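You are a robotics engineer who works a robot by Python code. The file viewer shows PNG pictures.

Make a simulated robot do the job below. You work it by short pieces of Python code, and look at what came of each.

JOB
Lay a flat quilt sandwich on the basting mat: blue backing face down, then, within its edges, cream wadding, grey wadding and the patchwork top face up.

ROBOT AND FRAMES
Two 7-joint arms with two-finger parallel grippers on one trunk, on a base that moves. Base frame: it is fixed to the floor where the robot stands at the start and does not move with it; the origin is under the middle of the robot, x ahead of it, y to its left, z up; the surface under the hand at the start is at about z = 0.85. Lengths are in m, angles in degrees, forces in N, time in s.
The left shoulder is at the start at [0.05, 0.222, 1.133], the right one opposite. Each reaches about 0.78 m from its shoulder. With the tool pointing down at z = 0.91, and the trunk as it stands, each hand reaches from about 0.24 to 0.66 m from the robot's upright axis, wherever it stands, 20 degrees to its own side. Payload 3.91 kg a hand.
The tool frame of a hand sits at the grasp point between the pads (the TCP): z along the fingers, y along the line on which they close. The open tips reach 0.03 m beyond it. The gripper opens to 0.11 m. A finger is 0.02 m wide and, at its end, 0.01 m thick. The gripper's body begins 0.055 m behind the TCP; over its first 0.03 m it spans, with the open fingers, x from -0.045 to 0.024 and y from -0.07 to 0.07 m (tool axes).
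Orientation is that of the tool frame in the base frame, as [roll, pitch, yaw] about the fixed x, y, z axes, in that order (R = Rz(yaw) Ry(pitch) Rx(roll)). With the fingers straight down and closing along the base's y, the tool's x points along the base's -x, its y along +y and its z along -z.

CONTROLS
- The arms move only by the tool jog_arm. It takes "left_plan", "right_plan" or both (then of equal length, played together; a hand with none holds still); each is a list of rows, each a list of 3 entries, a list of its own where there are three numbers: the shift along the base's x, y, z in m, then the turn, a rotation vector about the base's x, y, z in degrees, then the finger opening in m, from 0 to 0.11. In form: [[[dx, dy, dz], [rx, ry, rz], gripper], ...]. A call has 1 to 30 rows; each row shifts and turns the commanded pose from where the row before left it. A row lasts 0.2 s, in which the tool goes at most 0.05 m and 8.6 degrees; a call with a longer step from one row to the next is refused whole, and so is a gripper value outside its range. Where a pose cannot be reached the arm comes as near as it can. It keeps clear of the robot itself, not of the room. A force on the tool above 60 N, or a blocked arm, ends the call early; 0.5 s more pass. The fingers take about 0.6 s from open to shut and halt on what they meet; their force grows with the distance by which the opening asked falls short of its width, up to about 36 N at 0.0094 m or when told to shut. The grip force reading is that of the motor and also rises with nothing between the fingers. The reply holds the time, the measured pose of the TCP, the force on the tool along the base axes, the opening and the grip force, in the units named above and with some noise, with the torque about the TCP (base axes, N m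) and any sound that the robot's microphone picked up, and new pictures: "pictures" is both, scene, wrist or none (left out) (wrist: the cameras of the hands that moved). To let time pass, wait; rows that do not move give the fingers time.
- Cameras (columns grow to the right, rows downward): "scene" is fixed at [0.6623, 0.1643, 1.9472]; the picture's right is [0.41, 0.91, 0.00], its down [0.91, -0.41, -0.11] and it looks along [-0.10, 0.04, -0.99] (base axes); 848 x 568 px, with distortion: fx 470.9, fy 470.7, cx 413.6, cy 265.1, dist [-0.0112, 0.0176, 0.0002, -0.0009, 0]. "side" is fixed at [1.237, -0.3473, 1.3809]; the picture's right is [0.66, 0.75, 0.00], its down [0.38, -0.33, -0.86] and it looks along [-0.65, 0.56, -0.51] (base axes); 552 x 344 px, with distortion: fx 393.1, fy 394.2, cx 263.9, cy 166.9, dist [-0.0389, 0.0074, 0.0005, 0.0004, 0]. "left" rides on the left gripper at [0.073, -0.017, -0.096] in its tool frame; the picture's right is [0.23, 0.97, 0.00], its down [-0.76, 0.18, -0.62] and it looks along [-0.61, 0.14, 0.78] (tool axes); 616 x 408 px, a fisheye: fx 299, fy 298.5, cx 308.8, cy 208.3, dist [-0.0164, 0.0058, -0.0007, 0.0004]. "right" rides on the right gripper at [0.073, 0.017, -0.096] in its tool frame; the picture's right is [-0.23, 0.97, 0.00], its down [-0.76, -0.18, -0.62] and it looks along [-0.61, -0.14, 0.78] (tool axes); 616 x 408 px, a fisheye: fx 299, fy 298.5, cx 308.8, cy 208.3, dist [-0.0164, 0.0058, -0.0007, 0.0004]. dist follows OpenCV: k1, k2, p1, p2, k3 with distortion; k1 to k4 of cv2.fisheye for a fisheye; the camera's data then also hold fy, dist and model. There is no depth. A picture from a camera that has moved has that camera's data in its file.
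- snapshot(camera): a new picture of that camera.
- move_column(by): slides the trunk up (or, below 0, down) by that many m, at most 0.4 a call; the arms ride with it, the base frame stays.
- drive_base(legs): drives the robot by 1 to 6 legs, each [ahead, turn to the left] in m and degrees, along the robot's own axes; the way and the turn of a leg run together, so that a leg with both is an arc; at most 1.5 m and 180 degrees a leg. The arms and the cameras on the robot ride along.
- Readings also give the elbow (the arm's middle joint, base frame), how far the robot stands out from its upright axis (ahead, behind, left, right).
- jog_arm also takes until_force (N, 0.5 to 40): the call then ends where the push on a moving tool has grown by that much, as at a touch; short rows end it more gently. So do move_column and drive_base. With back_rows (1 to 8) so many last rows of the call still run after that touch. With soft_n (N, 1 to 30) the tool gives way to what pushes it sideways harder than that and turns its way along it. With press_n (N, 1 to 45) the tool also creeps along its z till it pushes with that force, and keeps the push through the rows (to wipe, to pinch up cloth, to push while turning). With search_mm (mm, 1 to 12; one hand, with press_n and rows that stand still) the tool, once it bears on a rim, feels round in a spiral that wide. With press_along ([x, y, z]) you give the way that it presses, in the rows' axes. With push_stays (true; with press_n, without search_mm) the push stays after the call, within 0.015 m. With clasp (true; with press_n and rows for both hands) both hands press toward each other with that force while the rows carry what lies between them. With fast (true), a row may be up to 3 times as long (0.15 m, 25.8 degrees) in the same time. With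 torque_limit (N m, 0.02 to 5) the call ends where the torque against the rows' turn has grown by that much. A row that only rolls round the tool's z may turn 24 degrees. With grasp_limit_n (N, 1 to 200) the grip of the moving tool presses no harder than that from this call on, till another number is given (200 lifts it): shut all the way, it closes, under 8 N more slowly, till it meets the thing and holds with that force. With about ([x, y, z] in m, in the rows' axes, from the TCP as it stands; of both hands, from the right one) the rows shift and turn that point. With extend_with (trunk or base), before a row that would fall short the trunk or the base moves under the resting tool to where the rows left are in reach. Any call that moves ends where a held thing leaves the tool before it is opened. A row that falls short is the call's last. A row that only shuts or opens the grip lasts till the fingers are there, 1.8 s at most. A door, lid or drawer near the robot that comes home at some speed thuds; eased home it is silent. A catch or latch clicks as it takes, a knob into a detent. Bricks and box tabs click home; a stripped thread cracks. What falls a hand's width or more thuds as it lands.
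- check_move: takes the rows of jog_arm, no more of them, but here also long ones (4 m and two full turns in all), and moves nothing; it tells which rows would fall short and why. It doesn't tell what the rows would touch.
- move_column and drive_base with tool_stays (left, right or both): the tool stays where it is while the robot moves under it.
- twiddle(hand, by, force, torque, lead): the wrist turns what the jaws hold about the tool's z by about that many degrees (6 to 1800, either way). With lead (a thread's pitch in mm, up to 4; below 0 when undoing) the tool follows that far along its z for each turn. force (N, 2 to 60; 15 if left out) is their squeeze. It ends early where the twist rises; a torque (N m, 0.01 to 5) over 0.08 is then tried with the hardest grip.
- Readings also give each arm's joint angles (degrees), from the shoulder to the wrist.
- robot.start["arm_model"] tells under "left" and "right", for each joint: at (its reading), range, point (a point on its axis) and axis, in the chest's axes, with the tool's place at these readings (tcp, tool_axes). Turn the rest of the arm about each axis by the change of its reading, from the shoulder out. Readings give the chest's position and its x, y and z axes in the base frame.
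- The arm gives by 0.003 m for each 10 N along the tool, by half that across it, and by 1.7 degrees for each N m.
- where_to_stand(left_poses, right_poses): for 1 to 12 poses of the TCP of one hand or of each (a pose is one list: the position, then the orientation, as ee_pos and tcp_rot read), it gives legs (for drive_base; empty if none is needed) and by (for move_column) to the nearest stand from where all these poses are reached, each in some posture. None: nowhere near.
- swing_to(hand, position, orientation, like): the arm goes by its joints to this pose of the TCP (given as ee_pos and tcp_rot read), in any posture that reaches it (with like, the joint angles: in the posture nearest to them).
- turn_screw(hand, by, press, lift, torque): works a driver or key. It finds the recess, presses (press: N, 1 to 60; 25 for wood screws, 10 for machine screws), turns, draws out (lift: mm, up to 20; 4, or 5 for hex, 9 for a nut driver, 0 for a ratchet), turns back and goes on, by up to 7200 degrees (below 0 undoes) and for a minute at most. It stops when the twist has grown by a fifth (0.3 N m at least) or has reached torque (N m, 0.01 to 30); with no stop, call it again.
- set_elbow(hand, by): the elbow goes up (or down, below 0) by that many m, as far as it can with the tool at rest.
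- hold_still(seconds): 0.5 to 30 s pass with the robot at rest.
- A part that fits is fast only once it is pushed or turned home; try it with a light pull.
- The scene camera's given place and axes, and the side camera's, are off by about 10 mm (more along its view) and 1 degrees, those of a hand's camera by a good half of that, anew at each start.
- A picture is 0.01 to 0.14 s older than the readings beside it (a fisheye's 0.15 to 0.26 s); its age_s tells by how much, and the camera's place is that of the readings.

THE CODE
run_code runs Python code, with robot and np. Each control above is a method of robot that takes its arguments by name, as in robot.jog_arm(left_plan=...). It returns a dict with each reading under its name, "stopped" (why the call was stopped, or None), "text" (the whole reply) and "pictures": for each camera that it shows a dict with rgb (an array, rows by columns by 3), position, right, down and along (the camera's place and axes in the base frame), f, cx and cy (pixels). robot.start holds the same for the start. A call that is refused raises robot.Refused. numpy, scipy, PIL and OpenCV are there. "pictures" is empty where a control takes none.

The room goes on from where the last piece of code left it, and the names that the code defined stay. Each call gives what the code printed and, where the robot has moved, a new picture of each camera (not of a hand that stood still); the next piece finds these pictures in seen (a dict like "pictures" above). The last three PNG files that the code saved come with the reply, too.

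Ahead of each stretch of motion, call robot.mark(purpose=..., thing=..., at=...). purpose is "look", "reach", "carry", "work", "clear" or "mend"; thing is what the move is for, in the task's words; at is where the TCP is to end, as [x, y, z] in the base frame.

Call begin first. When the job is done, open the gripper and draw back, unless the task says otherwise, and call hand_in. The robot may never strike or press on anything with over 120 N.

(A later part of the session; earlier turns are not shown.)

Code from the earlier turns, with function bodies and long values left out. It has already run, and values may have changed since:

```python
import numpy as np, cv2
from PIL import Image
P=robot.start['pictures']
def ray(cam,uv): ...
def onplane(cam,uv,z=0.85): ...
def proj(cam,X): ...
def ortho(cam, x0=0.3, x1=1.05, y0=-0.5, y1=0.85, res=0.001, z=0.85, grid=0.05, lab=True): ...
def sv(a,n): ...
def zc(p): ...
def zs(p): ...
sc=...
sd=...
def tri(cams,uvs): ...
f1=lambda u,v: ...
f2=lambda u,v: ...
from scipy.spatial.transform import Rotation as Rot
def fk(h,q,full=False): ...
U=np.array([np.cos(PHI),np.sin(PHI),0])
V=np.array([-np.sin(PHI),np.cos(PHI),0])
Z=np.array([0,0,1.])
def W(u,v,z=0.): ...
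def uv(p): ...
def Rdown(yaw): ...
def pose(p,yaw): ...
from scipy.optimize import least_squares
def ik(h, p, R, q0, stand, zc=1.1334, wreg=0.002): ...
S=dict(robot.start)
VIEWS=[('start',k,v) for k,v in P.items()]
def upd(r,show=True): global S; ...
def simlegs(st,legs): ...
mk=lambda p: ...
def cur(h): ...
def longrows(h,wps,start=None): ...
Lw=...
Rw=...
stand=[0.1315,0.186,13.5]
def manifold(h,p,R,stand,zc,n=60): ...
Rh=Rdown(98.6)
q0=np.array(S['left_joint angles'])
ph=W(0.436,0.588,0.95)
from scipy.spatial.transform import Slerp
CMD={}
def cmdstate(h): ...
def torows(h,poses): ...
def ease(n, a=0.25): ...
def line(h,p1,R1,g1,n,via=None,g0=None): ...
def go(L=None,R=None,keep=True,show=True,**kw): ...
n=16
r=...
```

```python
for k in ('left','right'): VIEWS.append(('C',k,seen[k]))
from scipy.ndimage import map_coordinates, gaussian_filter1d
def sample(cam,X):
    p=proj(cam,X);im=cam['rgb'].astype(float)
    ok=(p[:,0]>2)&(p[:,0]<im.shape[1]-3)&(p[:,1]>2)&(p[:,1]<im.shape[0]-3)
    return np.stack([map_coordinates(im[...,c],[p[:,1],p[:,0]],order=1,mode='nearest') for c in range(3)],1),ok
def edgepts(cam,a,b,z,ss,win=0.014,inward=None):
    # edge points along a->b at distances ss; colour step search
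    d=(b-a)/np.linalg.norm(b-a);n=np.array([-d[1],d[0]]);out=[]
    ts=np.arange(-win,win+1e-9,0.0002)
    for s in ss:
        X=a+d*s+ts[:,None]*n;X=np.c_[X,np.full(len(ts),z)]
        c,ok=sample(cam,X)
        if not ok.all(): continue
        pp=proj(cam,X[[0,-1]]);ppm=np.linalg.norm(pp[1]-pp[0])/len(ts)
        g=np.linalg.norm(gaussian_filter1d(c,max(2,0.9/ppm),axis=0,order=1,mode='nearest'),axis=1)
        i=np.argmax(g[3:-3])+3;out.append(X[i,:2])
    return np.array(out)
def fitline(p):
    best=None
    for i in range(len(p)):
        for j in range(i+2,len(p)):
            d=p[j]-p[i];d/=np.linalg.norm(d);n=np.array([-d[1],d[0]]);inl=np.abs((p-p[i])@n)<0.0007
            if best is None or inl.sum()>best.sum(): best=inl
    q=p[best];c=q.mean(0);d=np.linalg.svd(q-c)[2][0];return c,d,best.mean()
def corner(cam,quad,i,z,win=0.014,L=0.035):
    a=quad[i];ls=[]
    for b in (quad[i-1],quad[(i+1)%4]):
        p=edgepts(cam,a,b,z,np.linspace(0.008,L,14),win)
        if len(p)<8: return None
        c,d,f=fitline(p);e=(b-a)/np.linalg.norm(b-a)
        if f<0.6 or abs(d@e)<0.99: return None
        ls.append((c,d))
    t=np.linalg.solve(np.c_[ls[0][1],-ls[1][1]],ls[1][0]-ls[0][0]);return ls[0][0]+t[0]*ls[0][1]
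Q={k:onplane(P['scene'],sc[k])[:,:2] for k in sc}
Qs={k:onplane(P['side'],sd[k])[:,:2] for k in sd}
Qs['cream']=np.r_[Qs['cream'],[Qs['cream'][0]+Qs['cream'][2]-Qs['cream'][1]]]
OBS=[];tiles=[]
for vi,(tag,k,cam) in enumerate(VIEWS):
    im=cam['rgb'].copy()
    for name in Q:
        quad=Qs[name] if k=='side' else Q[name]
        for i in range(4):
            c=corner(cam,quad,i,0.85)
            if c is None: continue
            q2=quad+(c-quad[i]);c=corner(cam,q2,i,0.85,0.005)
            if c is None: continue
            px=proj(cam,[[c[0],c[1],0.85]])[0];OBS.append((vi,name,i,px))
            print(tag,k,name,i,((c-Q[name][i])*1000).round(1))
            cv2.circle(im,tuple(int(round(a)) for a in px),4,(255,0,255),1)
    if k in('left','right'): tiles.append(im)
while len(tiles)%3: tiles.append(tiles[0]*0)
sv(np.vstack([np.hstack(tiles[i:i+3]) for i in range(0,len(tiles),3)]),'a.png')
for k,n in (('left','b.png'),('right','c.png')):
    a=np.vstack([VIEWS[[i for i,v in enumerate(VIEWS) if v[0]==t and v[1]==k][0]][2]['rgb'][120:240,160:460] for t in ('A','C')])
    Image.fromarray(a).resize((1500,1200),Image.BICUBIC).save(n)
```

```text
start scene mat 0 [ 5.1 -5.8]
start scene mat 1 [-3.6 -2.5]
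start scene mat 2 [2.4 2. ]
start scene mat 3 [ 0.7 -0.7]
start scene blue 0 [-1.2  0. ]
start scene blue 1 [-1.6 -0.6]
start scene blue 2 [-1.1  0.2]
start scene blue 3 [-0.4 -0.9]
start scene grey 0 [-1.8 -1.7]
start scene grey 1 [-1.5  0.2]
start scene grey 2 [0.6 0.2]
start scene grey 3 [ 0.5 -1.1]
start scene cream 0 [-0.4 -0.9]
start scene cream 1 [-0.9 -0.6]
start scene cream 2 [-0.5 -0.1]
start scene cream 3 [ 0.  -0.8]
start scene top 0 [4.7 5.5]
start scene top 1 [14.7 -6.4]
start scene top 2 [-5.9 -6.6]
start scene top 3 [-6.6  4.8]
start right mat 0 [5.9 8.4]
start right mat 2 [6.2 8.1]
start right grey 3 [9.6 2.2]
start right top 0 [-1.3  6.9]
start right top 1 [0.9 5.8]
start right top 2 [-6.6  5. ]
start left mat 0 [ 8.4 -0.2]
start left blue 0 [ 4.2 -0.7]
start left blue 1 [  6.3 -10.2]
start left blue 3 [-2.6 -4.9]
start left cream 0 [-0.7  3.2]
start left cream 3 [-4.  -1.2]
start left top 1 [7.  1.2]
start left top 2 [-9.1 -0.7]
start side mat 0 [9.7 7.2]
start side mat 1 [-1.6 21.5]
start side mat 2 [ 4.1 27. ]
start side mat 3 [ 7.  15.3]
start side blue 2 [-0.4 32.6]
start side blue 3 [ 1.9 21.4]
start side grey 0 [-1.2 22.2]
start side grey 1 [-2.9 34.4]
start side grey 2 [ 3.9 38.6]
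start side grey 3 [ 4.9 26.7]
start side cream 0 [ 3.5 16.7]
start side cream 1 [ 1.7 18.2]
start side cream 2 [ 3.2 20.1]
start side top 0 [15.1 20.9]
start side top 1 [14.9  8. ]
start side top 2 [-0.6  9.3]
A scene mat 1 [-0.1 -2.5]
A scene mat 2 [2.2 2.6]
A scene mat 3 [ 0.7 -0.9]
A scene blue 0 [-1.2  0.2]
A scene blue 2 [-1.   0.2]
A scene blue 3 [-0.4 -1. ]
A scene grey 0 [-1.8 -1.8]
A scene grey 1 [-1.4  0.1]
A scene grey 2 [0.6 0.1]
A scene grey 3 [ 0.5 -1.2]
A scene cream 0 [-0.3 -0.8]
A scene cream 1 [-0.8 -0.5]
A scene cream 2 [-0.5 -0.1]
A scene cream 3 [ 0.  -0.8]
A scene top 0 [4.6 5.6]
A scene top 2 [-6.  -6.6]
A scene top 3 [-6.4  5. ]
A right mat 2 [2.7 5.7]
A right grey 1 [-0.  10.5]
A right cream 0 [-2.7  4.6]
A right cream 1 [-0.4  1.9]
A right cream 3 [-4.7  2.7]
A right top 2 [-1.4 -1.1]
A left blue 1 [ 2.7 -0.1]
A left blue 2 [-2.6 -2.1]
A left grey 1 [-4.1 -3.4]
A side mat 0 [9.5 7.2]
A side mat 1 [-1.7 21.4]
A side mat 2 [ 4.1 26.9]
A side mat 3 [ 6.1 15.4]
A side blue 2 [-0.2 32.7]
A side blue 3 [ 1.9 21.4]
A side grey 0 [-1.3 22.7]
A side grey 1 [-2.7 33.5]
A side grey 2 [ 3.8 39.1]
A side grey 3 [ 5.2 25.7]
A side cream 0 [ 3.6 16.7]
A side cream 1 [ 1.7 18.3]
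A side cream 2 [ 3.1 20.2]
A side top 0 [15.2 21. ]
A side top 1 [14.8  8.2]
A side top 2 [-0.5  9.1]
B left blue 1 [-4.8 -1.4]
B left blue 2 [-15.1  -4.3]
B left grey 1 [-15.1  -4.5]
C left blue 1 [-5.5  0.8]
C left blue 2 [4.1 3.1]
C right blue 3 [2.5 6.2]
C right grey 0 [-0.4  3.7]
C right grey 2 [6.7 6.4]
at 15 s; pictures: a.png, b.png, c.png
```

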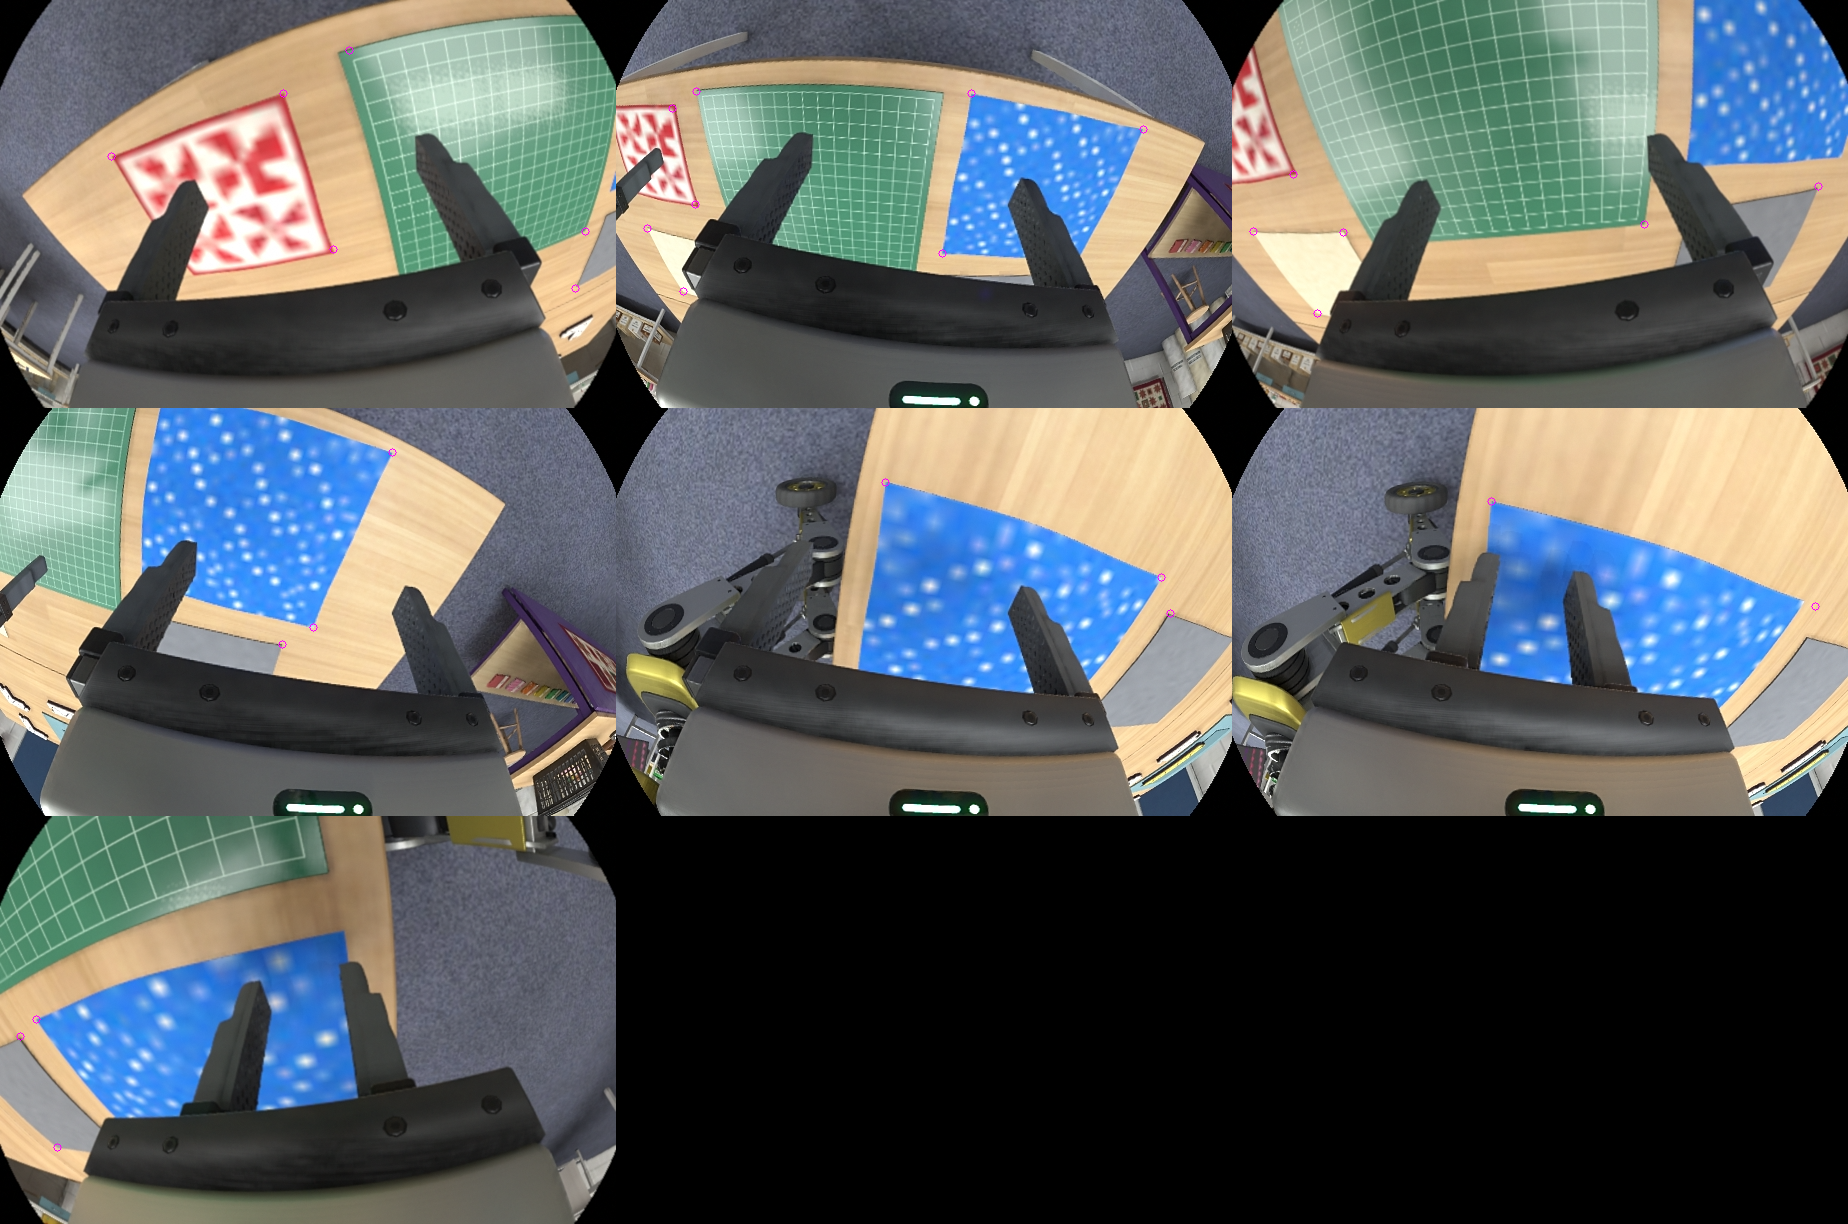

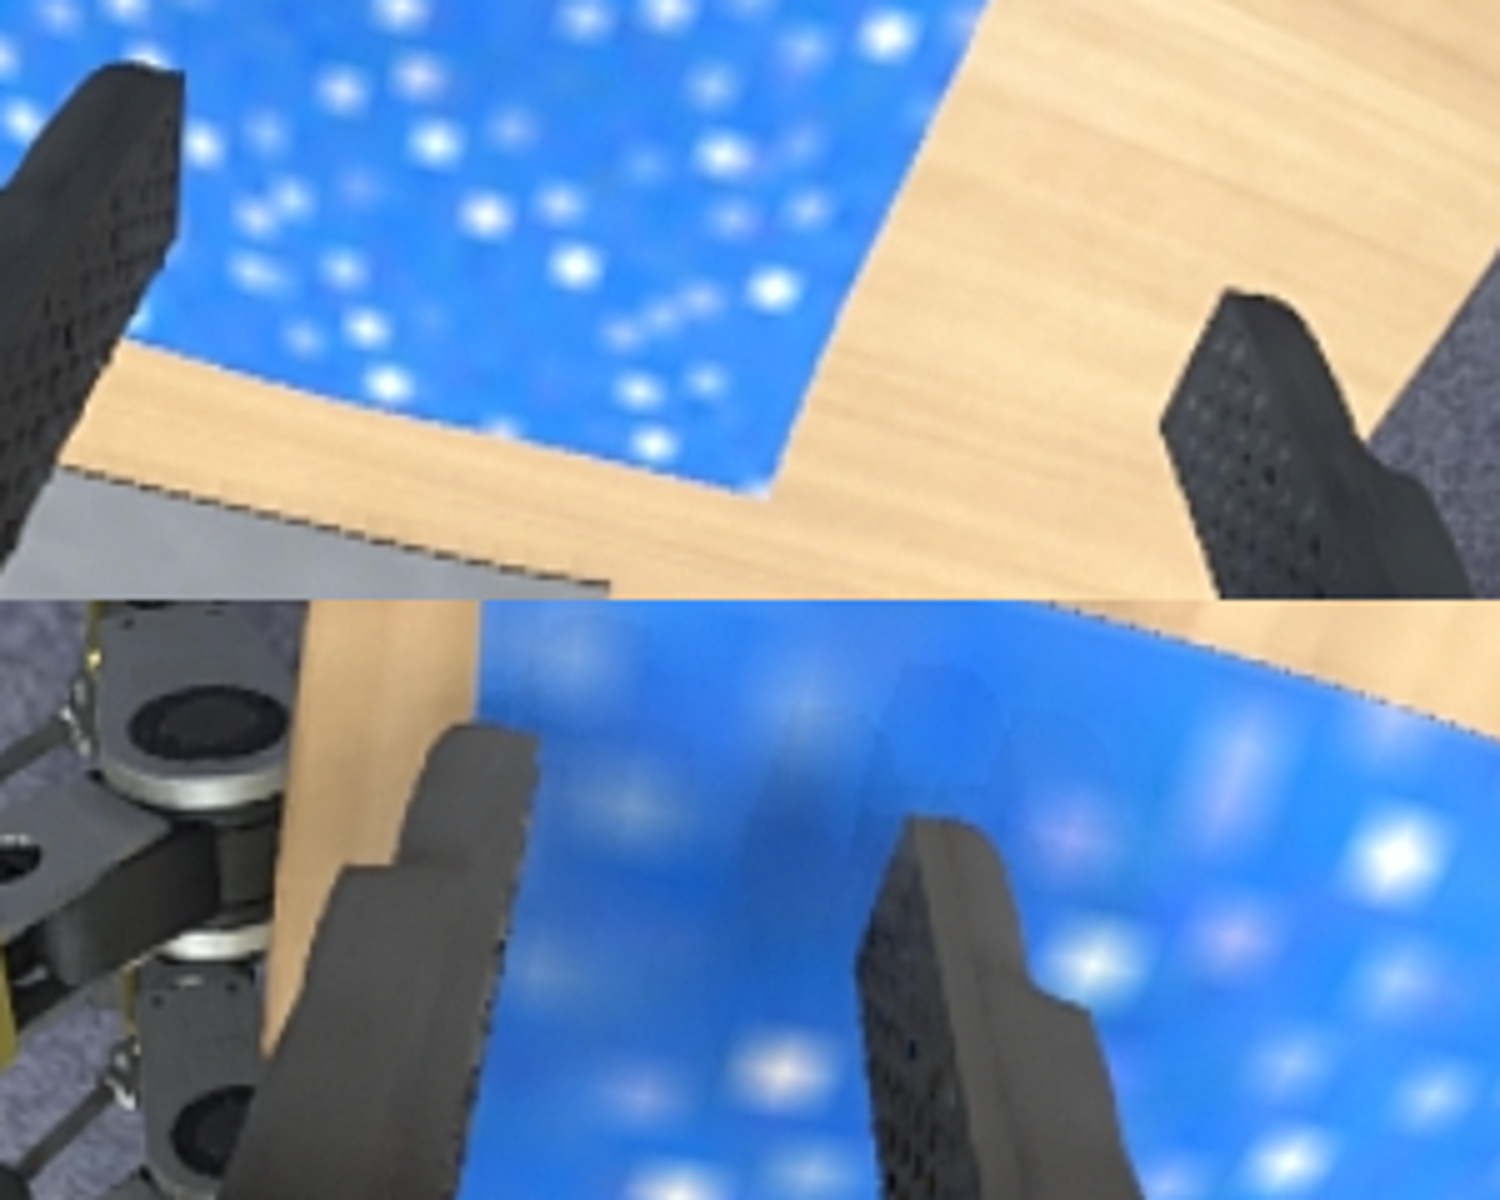

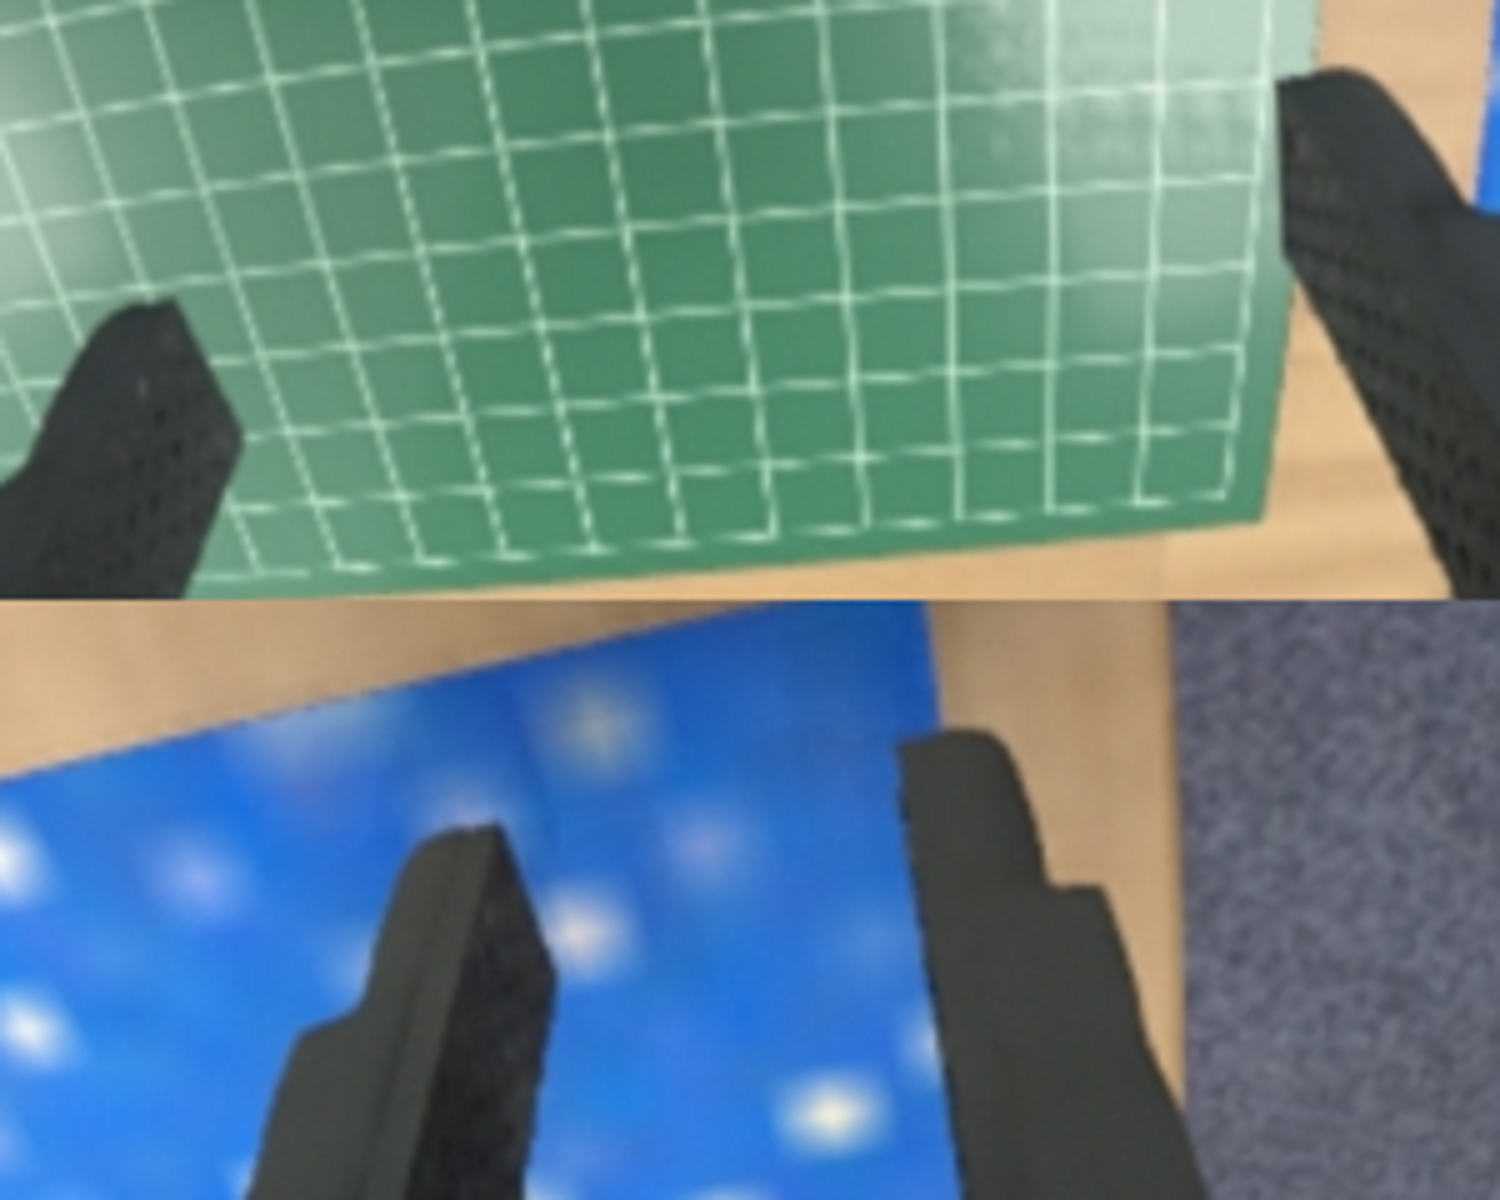

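```python
def adj(cam,p):
    # offset in the camera's own axes: 3 shifts (m), 3 turns (rad)
    B=np.c_[cam['right'],cam['down'],cam['along']];u_,_,vt=np.linalg.svd(B);B=u_@vt
    B2=B@Rot.from_rotvec(p[3:]).as_matrix();c=dict(cam)
    c.update(position=cam['position']+B@p[:3],right=B2[:,0],down=B2[:,1],along=B2[:,2]);return c
def toolcam(h):
    cam=P[h];R=Rot.from_euler('xyz',robot.start[h+'_tcp_rot'],degrees=True).as_matrix();s=1 if h=='left' else -1
    c=dict(cam);pos=np.array([0.073,-0.017*s,-0.096]);pos=R.T@(cam['position']-np.array(robot.start[h+'_ee_pos']))
    c.update(position=pos,right=R.T@cam['right'],down=R.T@cam['down'],along=R.T@cam['along']);return c
TC={h:toolcam(h) for h in('left','right')};print([TC[h]['position'] for h in TC])
g=lambda u,v:(160+(u+.5)/5-.5,120+((v%600)+.5)/5-.5)
FO={'left':[((1,-1,.1098),g(184,73)),((-1,-1,.1098),g(176,240)),((1,1,.1098),g(1229,290)),((-1,1,.1098),g(1160,427)),((1,-1,.0324),g(541,738)),((1,1,.0324),g(912,817)),((-1,1,.0324),g(856,968))],
'right':[((1,-1,.11),g(174,297)),((-1,-1,.11),g(245,437)),((1,1,.11),g(1277,82)),((-1,1,.11),g(1284,256)),((1,-1,.0321),g(498,823)),((-1,-1,.0321),g(556,975)),((1,1,.0321),g(897,745))]}
names=list(Q);CN=['scene','side','left','right']
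ZT_prior=[0.85,0.01]
def solveBA(OBS,verbose=True):
    nv=len(VIEWS)
    def unpack(x): return {k:x[6*i:6*i+6] for i,k in enumerate(CN)},x[24:64].reshape(5,4,2),x[64],x[65:68],x[68:].reshape(nv,6)
    dz={'mat':0.002,'blue':0.001,'grey':0.003,'cream':0.003,'top':0.001}
    def f(x):
        o,q,zt,fg,pv=unpack(x);res=[]
        cams=[adj(v[2],o[v[1]]+(pv[i] if v[1] in TC else 0)) for i,v in enumerate(VIEWS)]
        for vi,n,i,px in OBS:
            res+=list((proj(cams[vi],[[*q[names.index(n),i],zt+dz[n]]])[0]-px)/0.5)
        for h in FO:
            c=adj(TC[h],o[h])
            for (sx,sy,gp),px in FO[h]: res+=list((proj(c,[[sx*fg[0],sy*(gp/2+fg[1]),fg[2]]])[0]-px)/0.6)
        pr=[]
        for k in CN: pr+=list(o[k]/(np.r_[[.007]*3,[.012]*3] if k in('scene','side') else np.r_[[.004]*3,[.007]*3]))
        pr+=[(zt-ZT_prior[0])/ZT_prior[1],(fg[0]-.01)/.001,fg[1]/.001,(fg[2]-.03)/.001]+list((pv/np.r_[[.0006]*3,[.002]*3]).ravel())
        res=np.array(res);res=np.sign(res)*np.sqrt(4*np.log1p(res**2/4))
        return np.r_[res,pr]
    x0=np.r_[np.zeros(24),np.array([Q[n] for n in names]).ravel(),.85,.01,0,.03,np.zeros(nv*6)]
    s=least_squares(f,x0,x_scale=0.01);o,q,zt,fg,pv=unpack(s.x)
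    if verbose:
        for k in CN: print(k,(o[k][:3]*1000).round(1),np.degrees(o[k][3:]).round(2))
        print('zt',zt,'finger',fg,'cost',s.cost,len(OBS))
        for i,n in enumerate(names): print(n,uv(q[i]).round(4).tolist(),np.linalg.norm(q[i]-np.roll(q[i],1,0),axis=1))
        r=s.fun[:2*len(OBS)].reshape(-1,2)
        print([(VIEWS[a[0]][:2],a[1],a[2],round(float(np.linalg.norm(b)),1)) for a,b in zip(OBS,r) if np.linalg.norm(b)>3])
        print(s.fun[2*len(OBS):2*len(OBS)+28].round(1))
    return o,{n:q[i] for i,n in enumerate(names)},zt
O1=[o for o in OBS if not(o[1]=='top' and VIEWS[o[0]][1] in('scene','side')) and not (VIEWS[o[0]][0]=='A' and VIEWS[o[0]][1] in('scene','side'))]
for i in (0,2,3): O1.append((0,'top',i,np.array(sc['top'][i])))
si=[i for i,v in enumerate(VIEWS) if v[:2]==('start','side')][0]
for i in range(4): O1.append((si,'top',i,np.array(sd['top'][i])))
ci=[i for i,v in enumerate(VIEWS) if v[:2]==('C','right')][0]
O1+=[(ci,'blue',0,np.array([344.5,114.7])),(ci,'mat',1,np.array([328,57.]))]
print(VIEWS[0][:2])
OFF,QQ,ZT=solveBA(O1)
```

```text
[array([ 0.072 , -0.0172, -0.0963]), array([ 0.0721,  0.0165, -0.0947])]
('start', 'scene')
scene [-2.   0.2  6.8] [ 0.32  0.36 -0.  ]
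side [-6.6 -1.5 12. ] [-0.01 -0.4   0.48]
left [  2.3  -2.7 -10.5] [-0.46  0.69 -0.08]
right [ 3.1 -3.3 -3.1] [-0.31  0.09 -0.36]
zt 0.8516052184515183 finger [0.0099 0.0022 0.0302] cost 119.60829768900231 69
mat [[0.4191, -0.0239], [0.4167, 0.3127], [0.7573, 0.3163], [0.7588, -0.025]] [0.3397 0.3366 0.3407 0.3412]
blue [[0.4131, 0.3455], [0.404, 0.6165], [0.6748, 0.6232], [0.6849, 0.3532]] [0.2719 0.2712 0.2709 0.2702]
grey [[0.7382, 0.3649], [0.7239, 0.5911], [0.9503, 0.604], [0.965, 0.3787]] [0.2272 0.2267 0.2268 0.2258]
cream [[0.7185, -0.3084], [0.7323, -0.0643], [0.9771, -0.0784], [0.9638, -0.3235]] [0.2457 0.2445 0.2452 0.2454]
top [[0.4239, -0.2771], [0.4389, -0.0795], [0.635, -0.0958], [0.6207, -0.2915]] [0.1973 0.1982 0.1967 0.1962]
[(('start', 'right'), 'mat', 0, 4.2), (('start', 'left'), 'top', 2, 4.3), (('C', 'left'), 'blue', 1, 3.6), (('C', 'left'), 'blue', 2, 4.6)]
[-0.4  1.   0.1 -0.6  1.4  0.3  1.6  0.   2.4  0.9 -2.1 -1.2 -1.4 -1.4 -1.3  0.5 -0.7  1.2  0.7 -1.1  0.3 -1.6  2.7 -1.3  2.7  0.7 -2.9 -0.1]
at 15 s; pictures: none, as the robot has not moved
```

```python
def C(k,cam=None): return adj(cam or seen[k],OFF[k])
def orthoT(cam,u0,u1,v0,v1,res=0.0005,z=0.852,grid=0.02):
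    us=np.arange(u1,u0,-res); vs=np.arange(v1,v0,-res)
    Ug,Vg=np.meshgrid(us,vs,indexing='ij')
    X=Ug.ravel()[:,None]*U+Vg.ravel()[:,None]*V+z*Z
    p=proj(cam,X).astype(np.float32)
    o=cv2.remap(cam['rgb'],p[:,0].reshape(Ug.shape),p[:,1].reshape(Ug.shape),cv2.INTER_CUBIC)
    if grid:
        o2=o.copy()
        for x in np.arange(np.ceil(u0/grid)*grid,u1,grid):
            r=int(round((u1-x)/res)); cv2.line(o2,(0,r),(o.shape[1],r),(0,0,0),1)
        for y in np.arange(np.ceil(v0/grid)*grid,v1,grid):
            c=int(round((v1-y)/res)); cv2.line(o2,(c,0),(c,o.shape[0]),(0,0,0),1)
        o=cv2.addWeighted(o,0.8,o2,0.2,0)
        for x in np.arange(np.ceil(u0/grid)*grid,u1,grid):
            r=int(round((u1-x)/res)); cv2.putText(o,'%.2f'%x,(2,r-2),0,0.4,(255,0,255),1)
        for y in np.arange(np.ceil(v0/grid)*grid,v1,grid):
            c=int(round((v1-y)/res)); cv2.putText(o,'%.2f'%y,(c+2,12),0,0.4,(255,0,255),1)
    return o
def foot(o,h,u1,v1,res,p=None,gap=None):
    pp,R=cur(h);p=pp if p is None else p;gap=S[h+'_finger_gap'] if gap is None else gap
    for s in (-1,1):
        pts=np.array([p+R.apply([a*.01,s*(gap/2+b),0.03]) for a,b in ((1,0),(1,.008),(-1,.008),(-1,0))]);q=uv(pts)
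        cv2.polylines(o,[np.c_[(v1-q[:,1])/res,(u1-q[:,0])/res].round().astype(np.int32)],True,(255,0,0),1)
    return o
def near(h,half=0.07,res=0.0002,z=0.852,cam=None):
    c=uv(cur(h)[0]);o=orthoT(cam or C(h),c[0]-half,c[0]+half,c[1]-half,c[1]+half,res,z,0.01)
    return foot(o,h,c[0]+half,c[1]+half,res)
sv(np.hstack([near('left')[:700,:700],near('right')[:700,:700]]),'a.png')
```

```text
at 15 s; pictures: a.png
```

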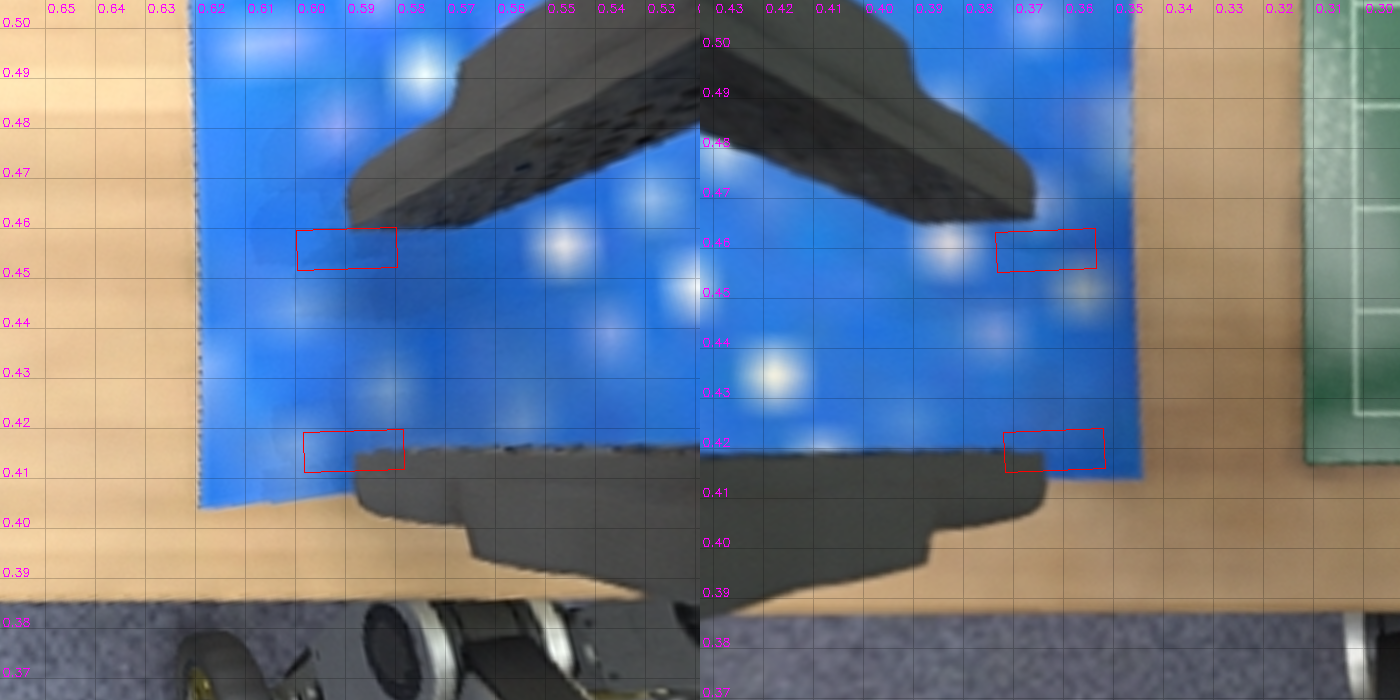

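```python
pl=W(0.4305,0.599,0.887);pr=W(0.438,0.3645,0.887)
RL=Rdown(98.6);RR=Rdown(-81.4)
CMD={}
r=go(line('left',pl,RL,0.032,3),line('right',pr,RR,0.032,3))
def still(h,gs):
    p,R,_=cmdstate(h);return [(p,R,g) for g in gs]
r=go(still('left',[.032]*6),still('right',[.032]*6),keep=False,press_n=4)
```

```text
t 15.9 stopped None base [0.1318, 0.1837, 13.5] chest [0.1324, 0.1854, 1.1307]
  left [0.3568 0.6461 0.8878] uv [0.4297 0.6001] rot [179.8, 0.0, 98.5] F [0.4, -0.3, 0.4] gap 0.0324 0.1 q [57.1, 90.3, -68.2, 119.8, 84.5, -80.1, -65.0]
  right [0.3921 0.4129 0.8871] uv [0.4376 0.3643] rot [179.9, 0.0, -81.7] F [-0.5, 0.2, 0.8] gap 0.0321 0.2 q [80.4, -14.8, -92.0, 83.5, 80.8, -89.3, 13.6]
["left joints allow a turn about the tool's z of: [100.0, -230.0]", "right joints allow a turn about the tool's z of: [160.0, -180.0]"]
t 17.4 stopped None base [0.1318, 0.1837, 13.5] chest [0.132, 0.185, 1.1309]
  left [0.3562 0.6458 0.8815] uv [0.4291 0.5998] rot [179.8, -0.1, 98.5] F [-0.4, -0.1, 7.7] gap 0.0324 0.2 q [56.4, 89.9, -68.8, 119.4, 83.7, -79.0, -64.9]
  right [0.392  0.4131 0.8818] uv [0.4375 0.3645] rot [-179.9, 0.1, -81.6] F [0.3, -0.4, 3.0] gap 0.0321 0.1 q [79.8, -14.9, -92.7, 83.1, 80.2, -88.7, 13.4]
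["left joints allow a turn about the tool's z of: [100.0, -230.0]", "right joints allow a turn about the tool's z of: [160.0, -180.0]"]
at 17 s; pictures: scene, right, left, side
```

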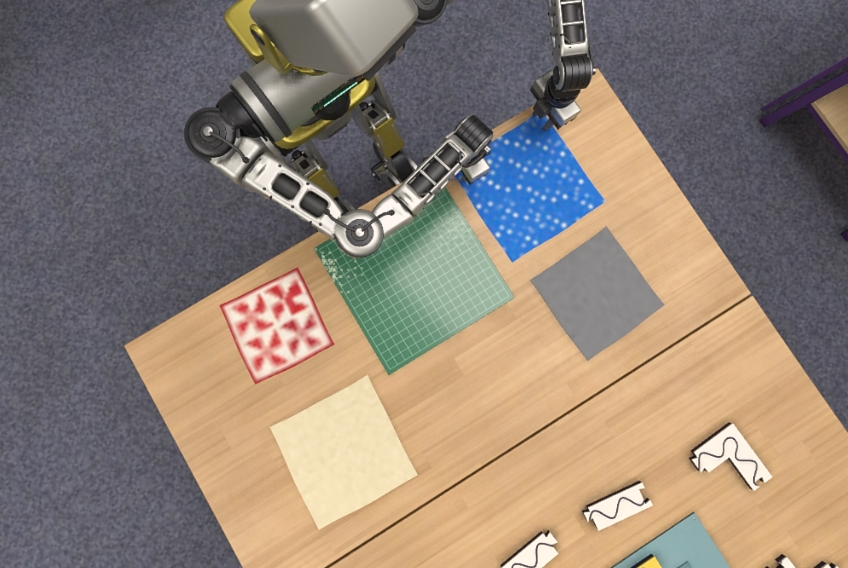

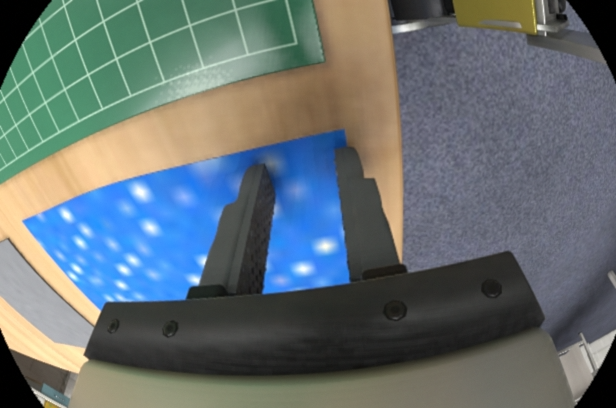

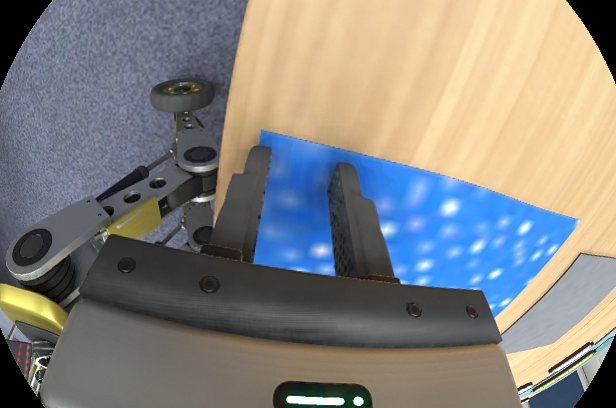

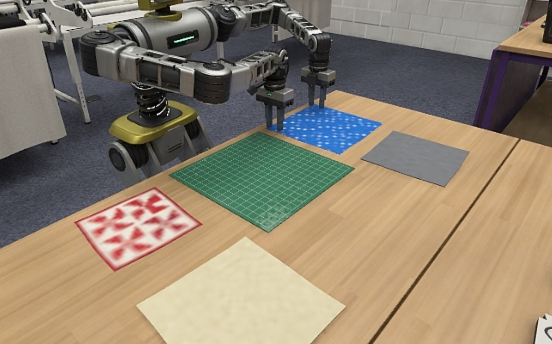

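```python
for k in ('left','right'): VIEWS.append(('D',k,seen[k]))
before={k:seen[k] for k in seen}
gs=[.032,.024,.016,.008,0,0]
r=go(still('left',gs),still('right',gs),keep=False,press_n=4)
def zoom2(n='a.png',box=(170,70,450,290),s=3):
    a=np.hstack([seen2(k)['rgb'][box[1]:box[3],box[0]:box[2]] for k in('left','right')])
    Image.fromarray(a).resize((a.shape[1]*s,a.shape[0]*s),Image.BICUBIC).save(n)
def seen2(k): return robot.snapshot(camera=k)['pictures'][k]
zoom2()
```

```text
t 33.4 stopped None base [0.1318, 0.1837, 13.5] chest [0.1322, 0.1851, 1.1307]
  left [0.3577 0.6449 0.8811] uv [0.4305 0.5988] rot [179.9, 0.1, 98.5] F [-1.1, -0.9, 6.3] gap 0.0 10.6 q [55.9, 89.9, -68.2, 119.4, 84.0, -79.1, -65.0]
  right [0.3917 0.4131 0.882 ] uv [0.4372 0.3646] rot [-179.8, 0.0, -81.6] F [0.8, 0.5, 2.0] gap 0.0018 18.2 q [79.6, -15.0, -92.4, 83.2, 79.9, -89.1, 13.5]
["left joints allow a turn about the tool's z of: [100.0, -230.0]", "right joints allow a turn about the tool's z of: [160.0, -180.0]"]
at 34 s; pictures: scene, right, left, side, a.png
```

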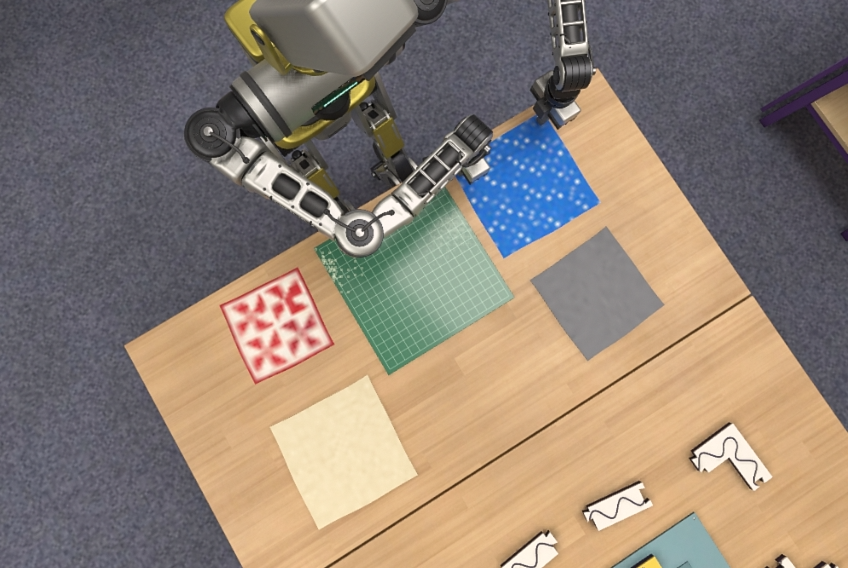

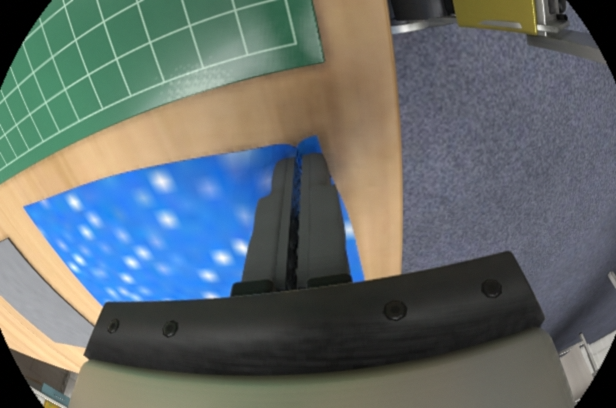

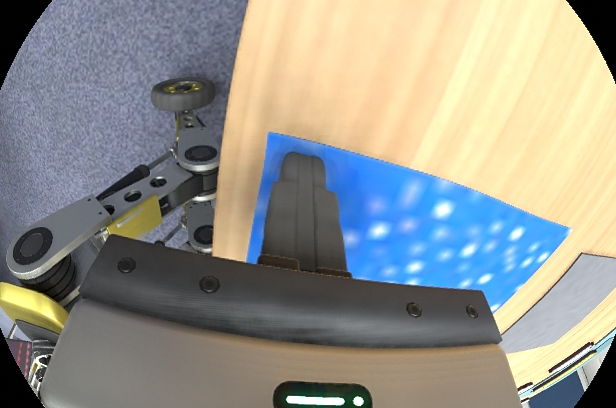

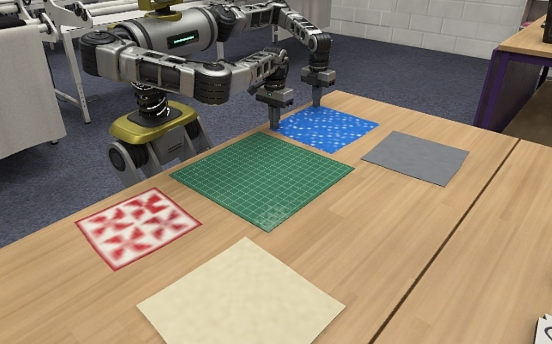

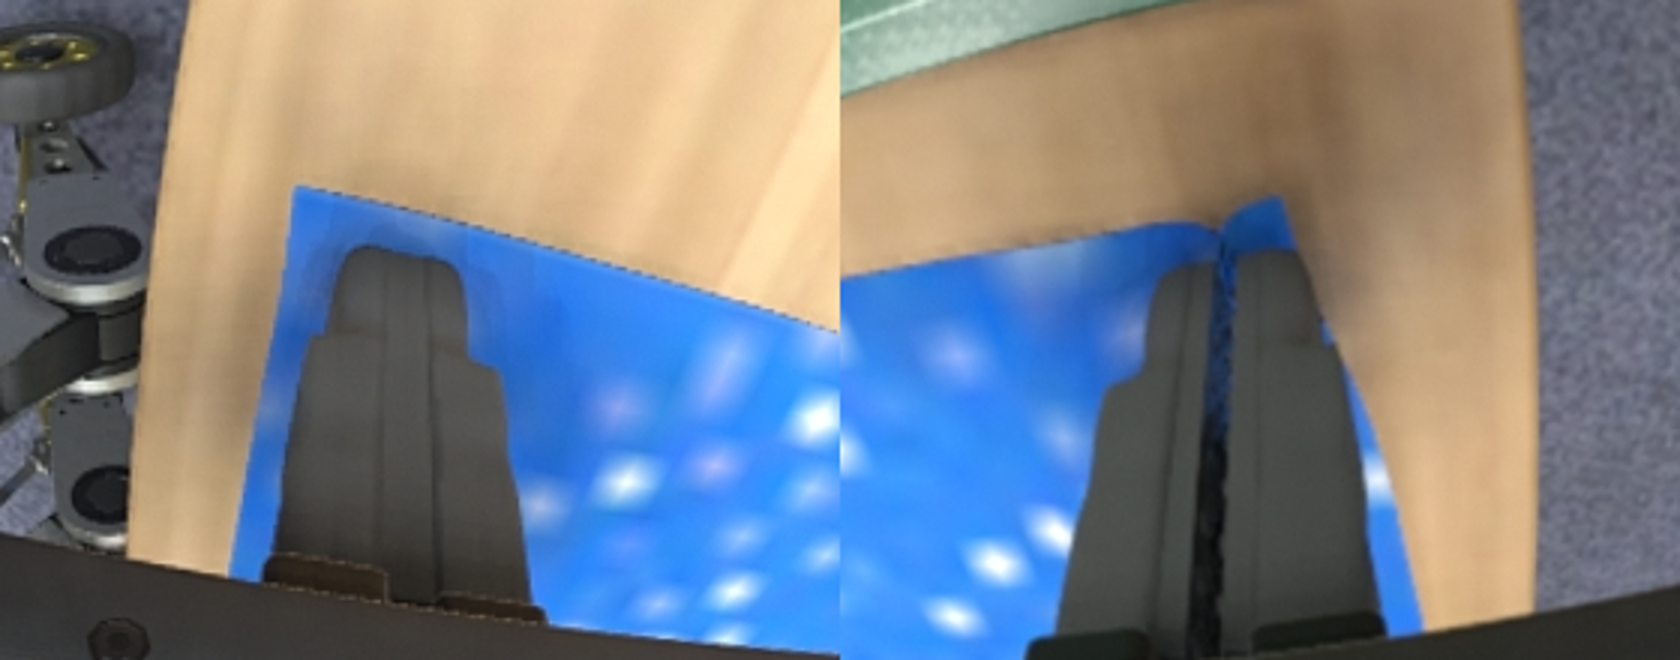

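```python
sv(np.hstack([near('left',cam=C('left',before['left']))[:700,:700],near('left')[:700,:700],near('right')[:700,:700]]),'a.png')
sv(np.hstack([orthoT(C('scene',before['scene']),.37,.73,.3,.66),orthoT(C('scene'),.37,.73,.3,.66)]),'b.png')
print(r['text'])
```

```text
clock: 33.4
left_ee_pos: [0.3577, 0.6449, 0.8811]
left_tcp_rot: [179.9, 0.1, 98.5]
left_contact_force: [-1.1, -0.9, 6.3]
left_mean force: [-0.14, 0.32, 4.08]
left_moment: [-0.06, 0.03, 0.01]
left_finger_gap: 0.0
left_finger_force: 10.6
left_joint angles: [55.9, 89.9, -68.2, 119.4, 84.0, -79.1, -65.0]
left_elbow: [0.0812, 0.7062, 1.1271]
right_ee_pos: [0.3917, 0.4131, 0.882]
right_tcp_rot: [-179.8, 0.0, -81.6]
right_contact_force: [0.8, 0.5, 2.0]
right_mean force: [0.21, 0.19, 3.99]
right_moment: [0.03, 0.01, 0.01]
right_finger_gap: 0.0018
right_finger_force: 18.2
right_joint angles: [79.6, -15.0, -92.4, 83.2, 79.9, -89.1, 13.5]
right_elbow: [0.4811, 0.1387, 1.0765]
left joints allow a turn about the tool's z of: [100.0, -230.0]
right joints allow a turn about the tool's z of: [160.0, -180.0]
trunk travel left (down, up): [-0.377, 0.106]
robot x, y, heading: [0.1318, 0.1837, 13.5]
stands out: [0.387, 0.293, 0.58, 0.293]
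chest position: [0.1322, 0.1851, 1.1307]
chest axes: [[0.9726, 0.2324, 0.0004], [-0.2324, 0.9726, 0.0004], [-0.0003, -0.0004, 1.0]]
at 34 s; pictures: b.png
```

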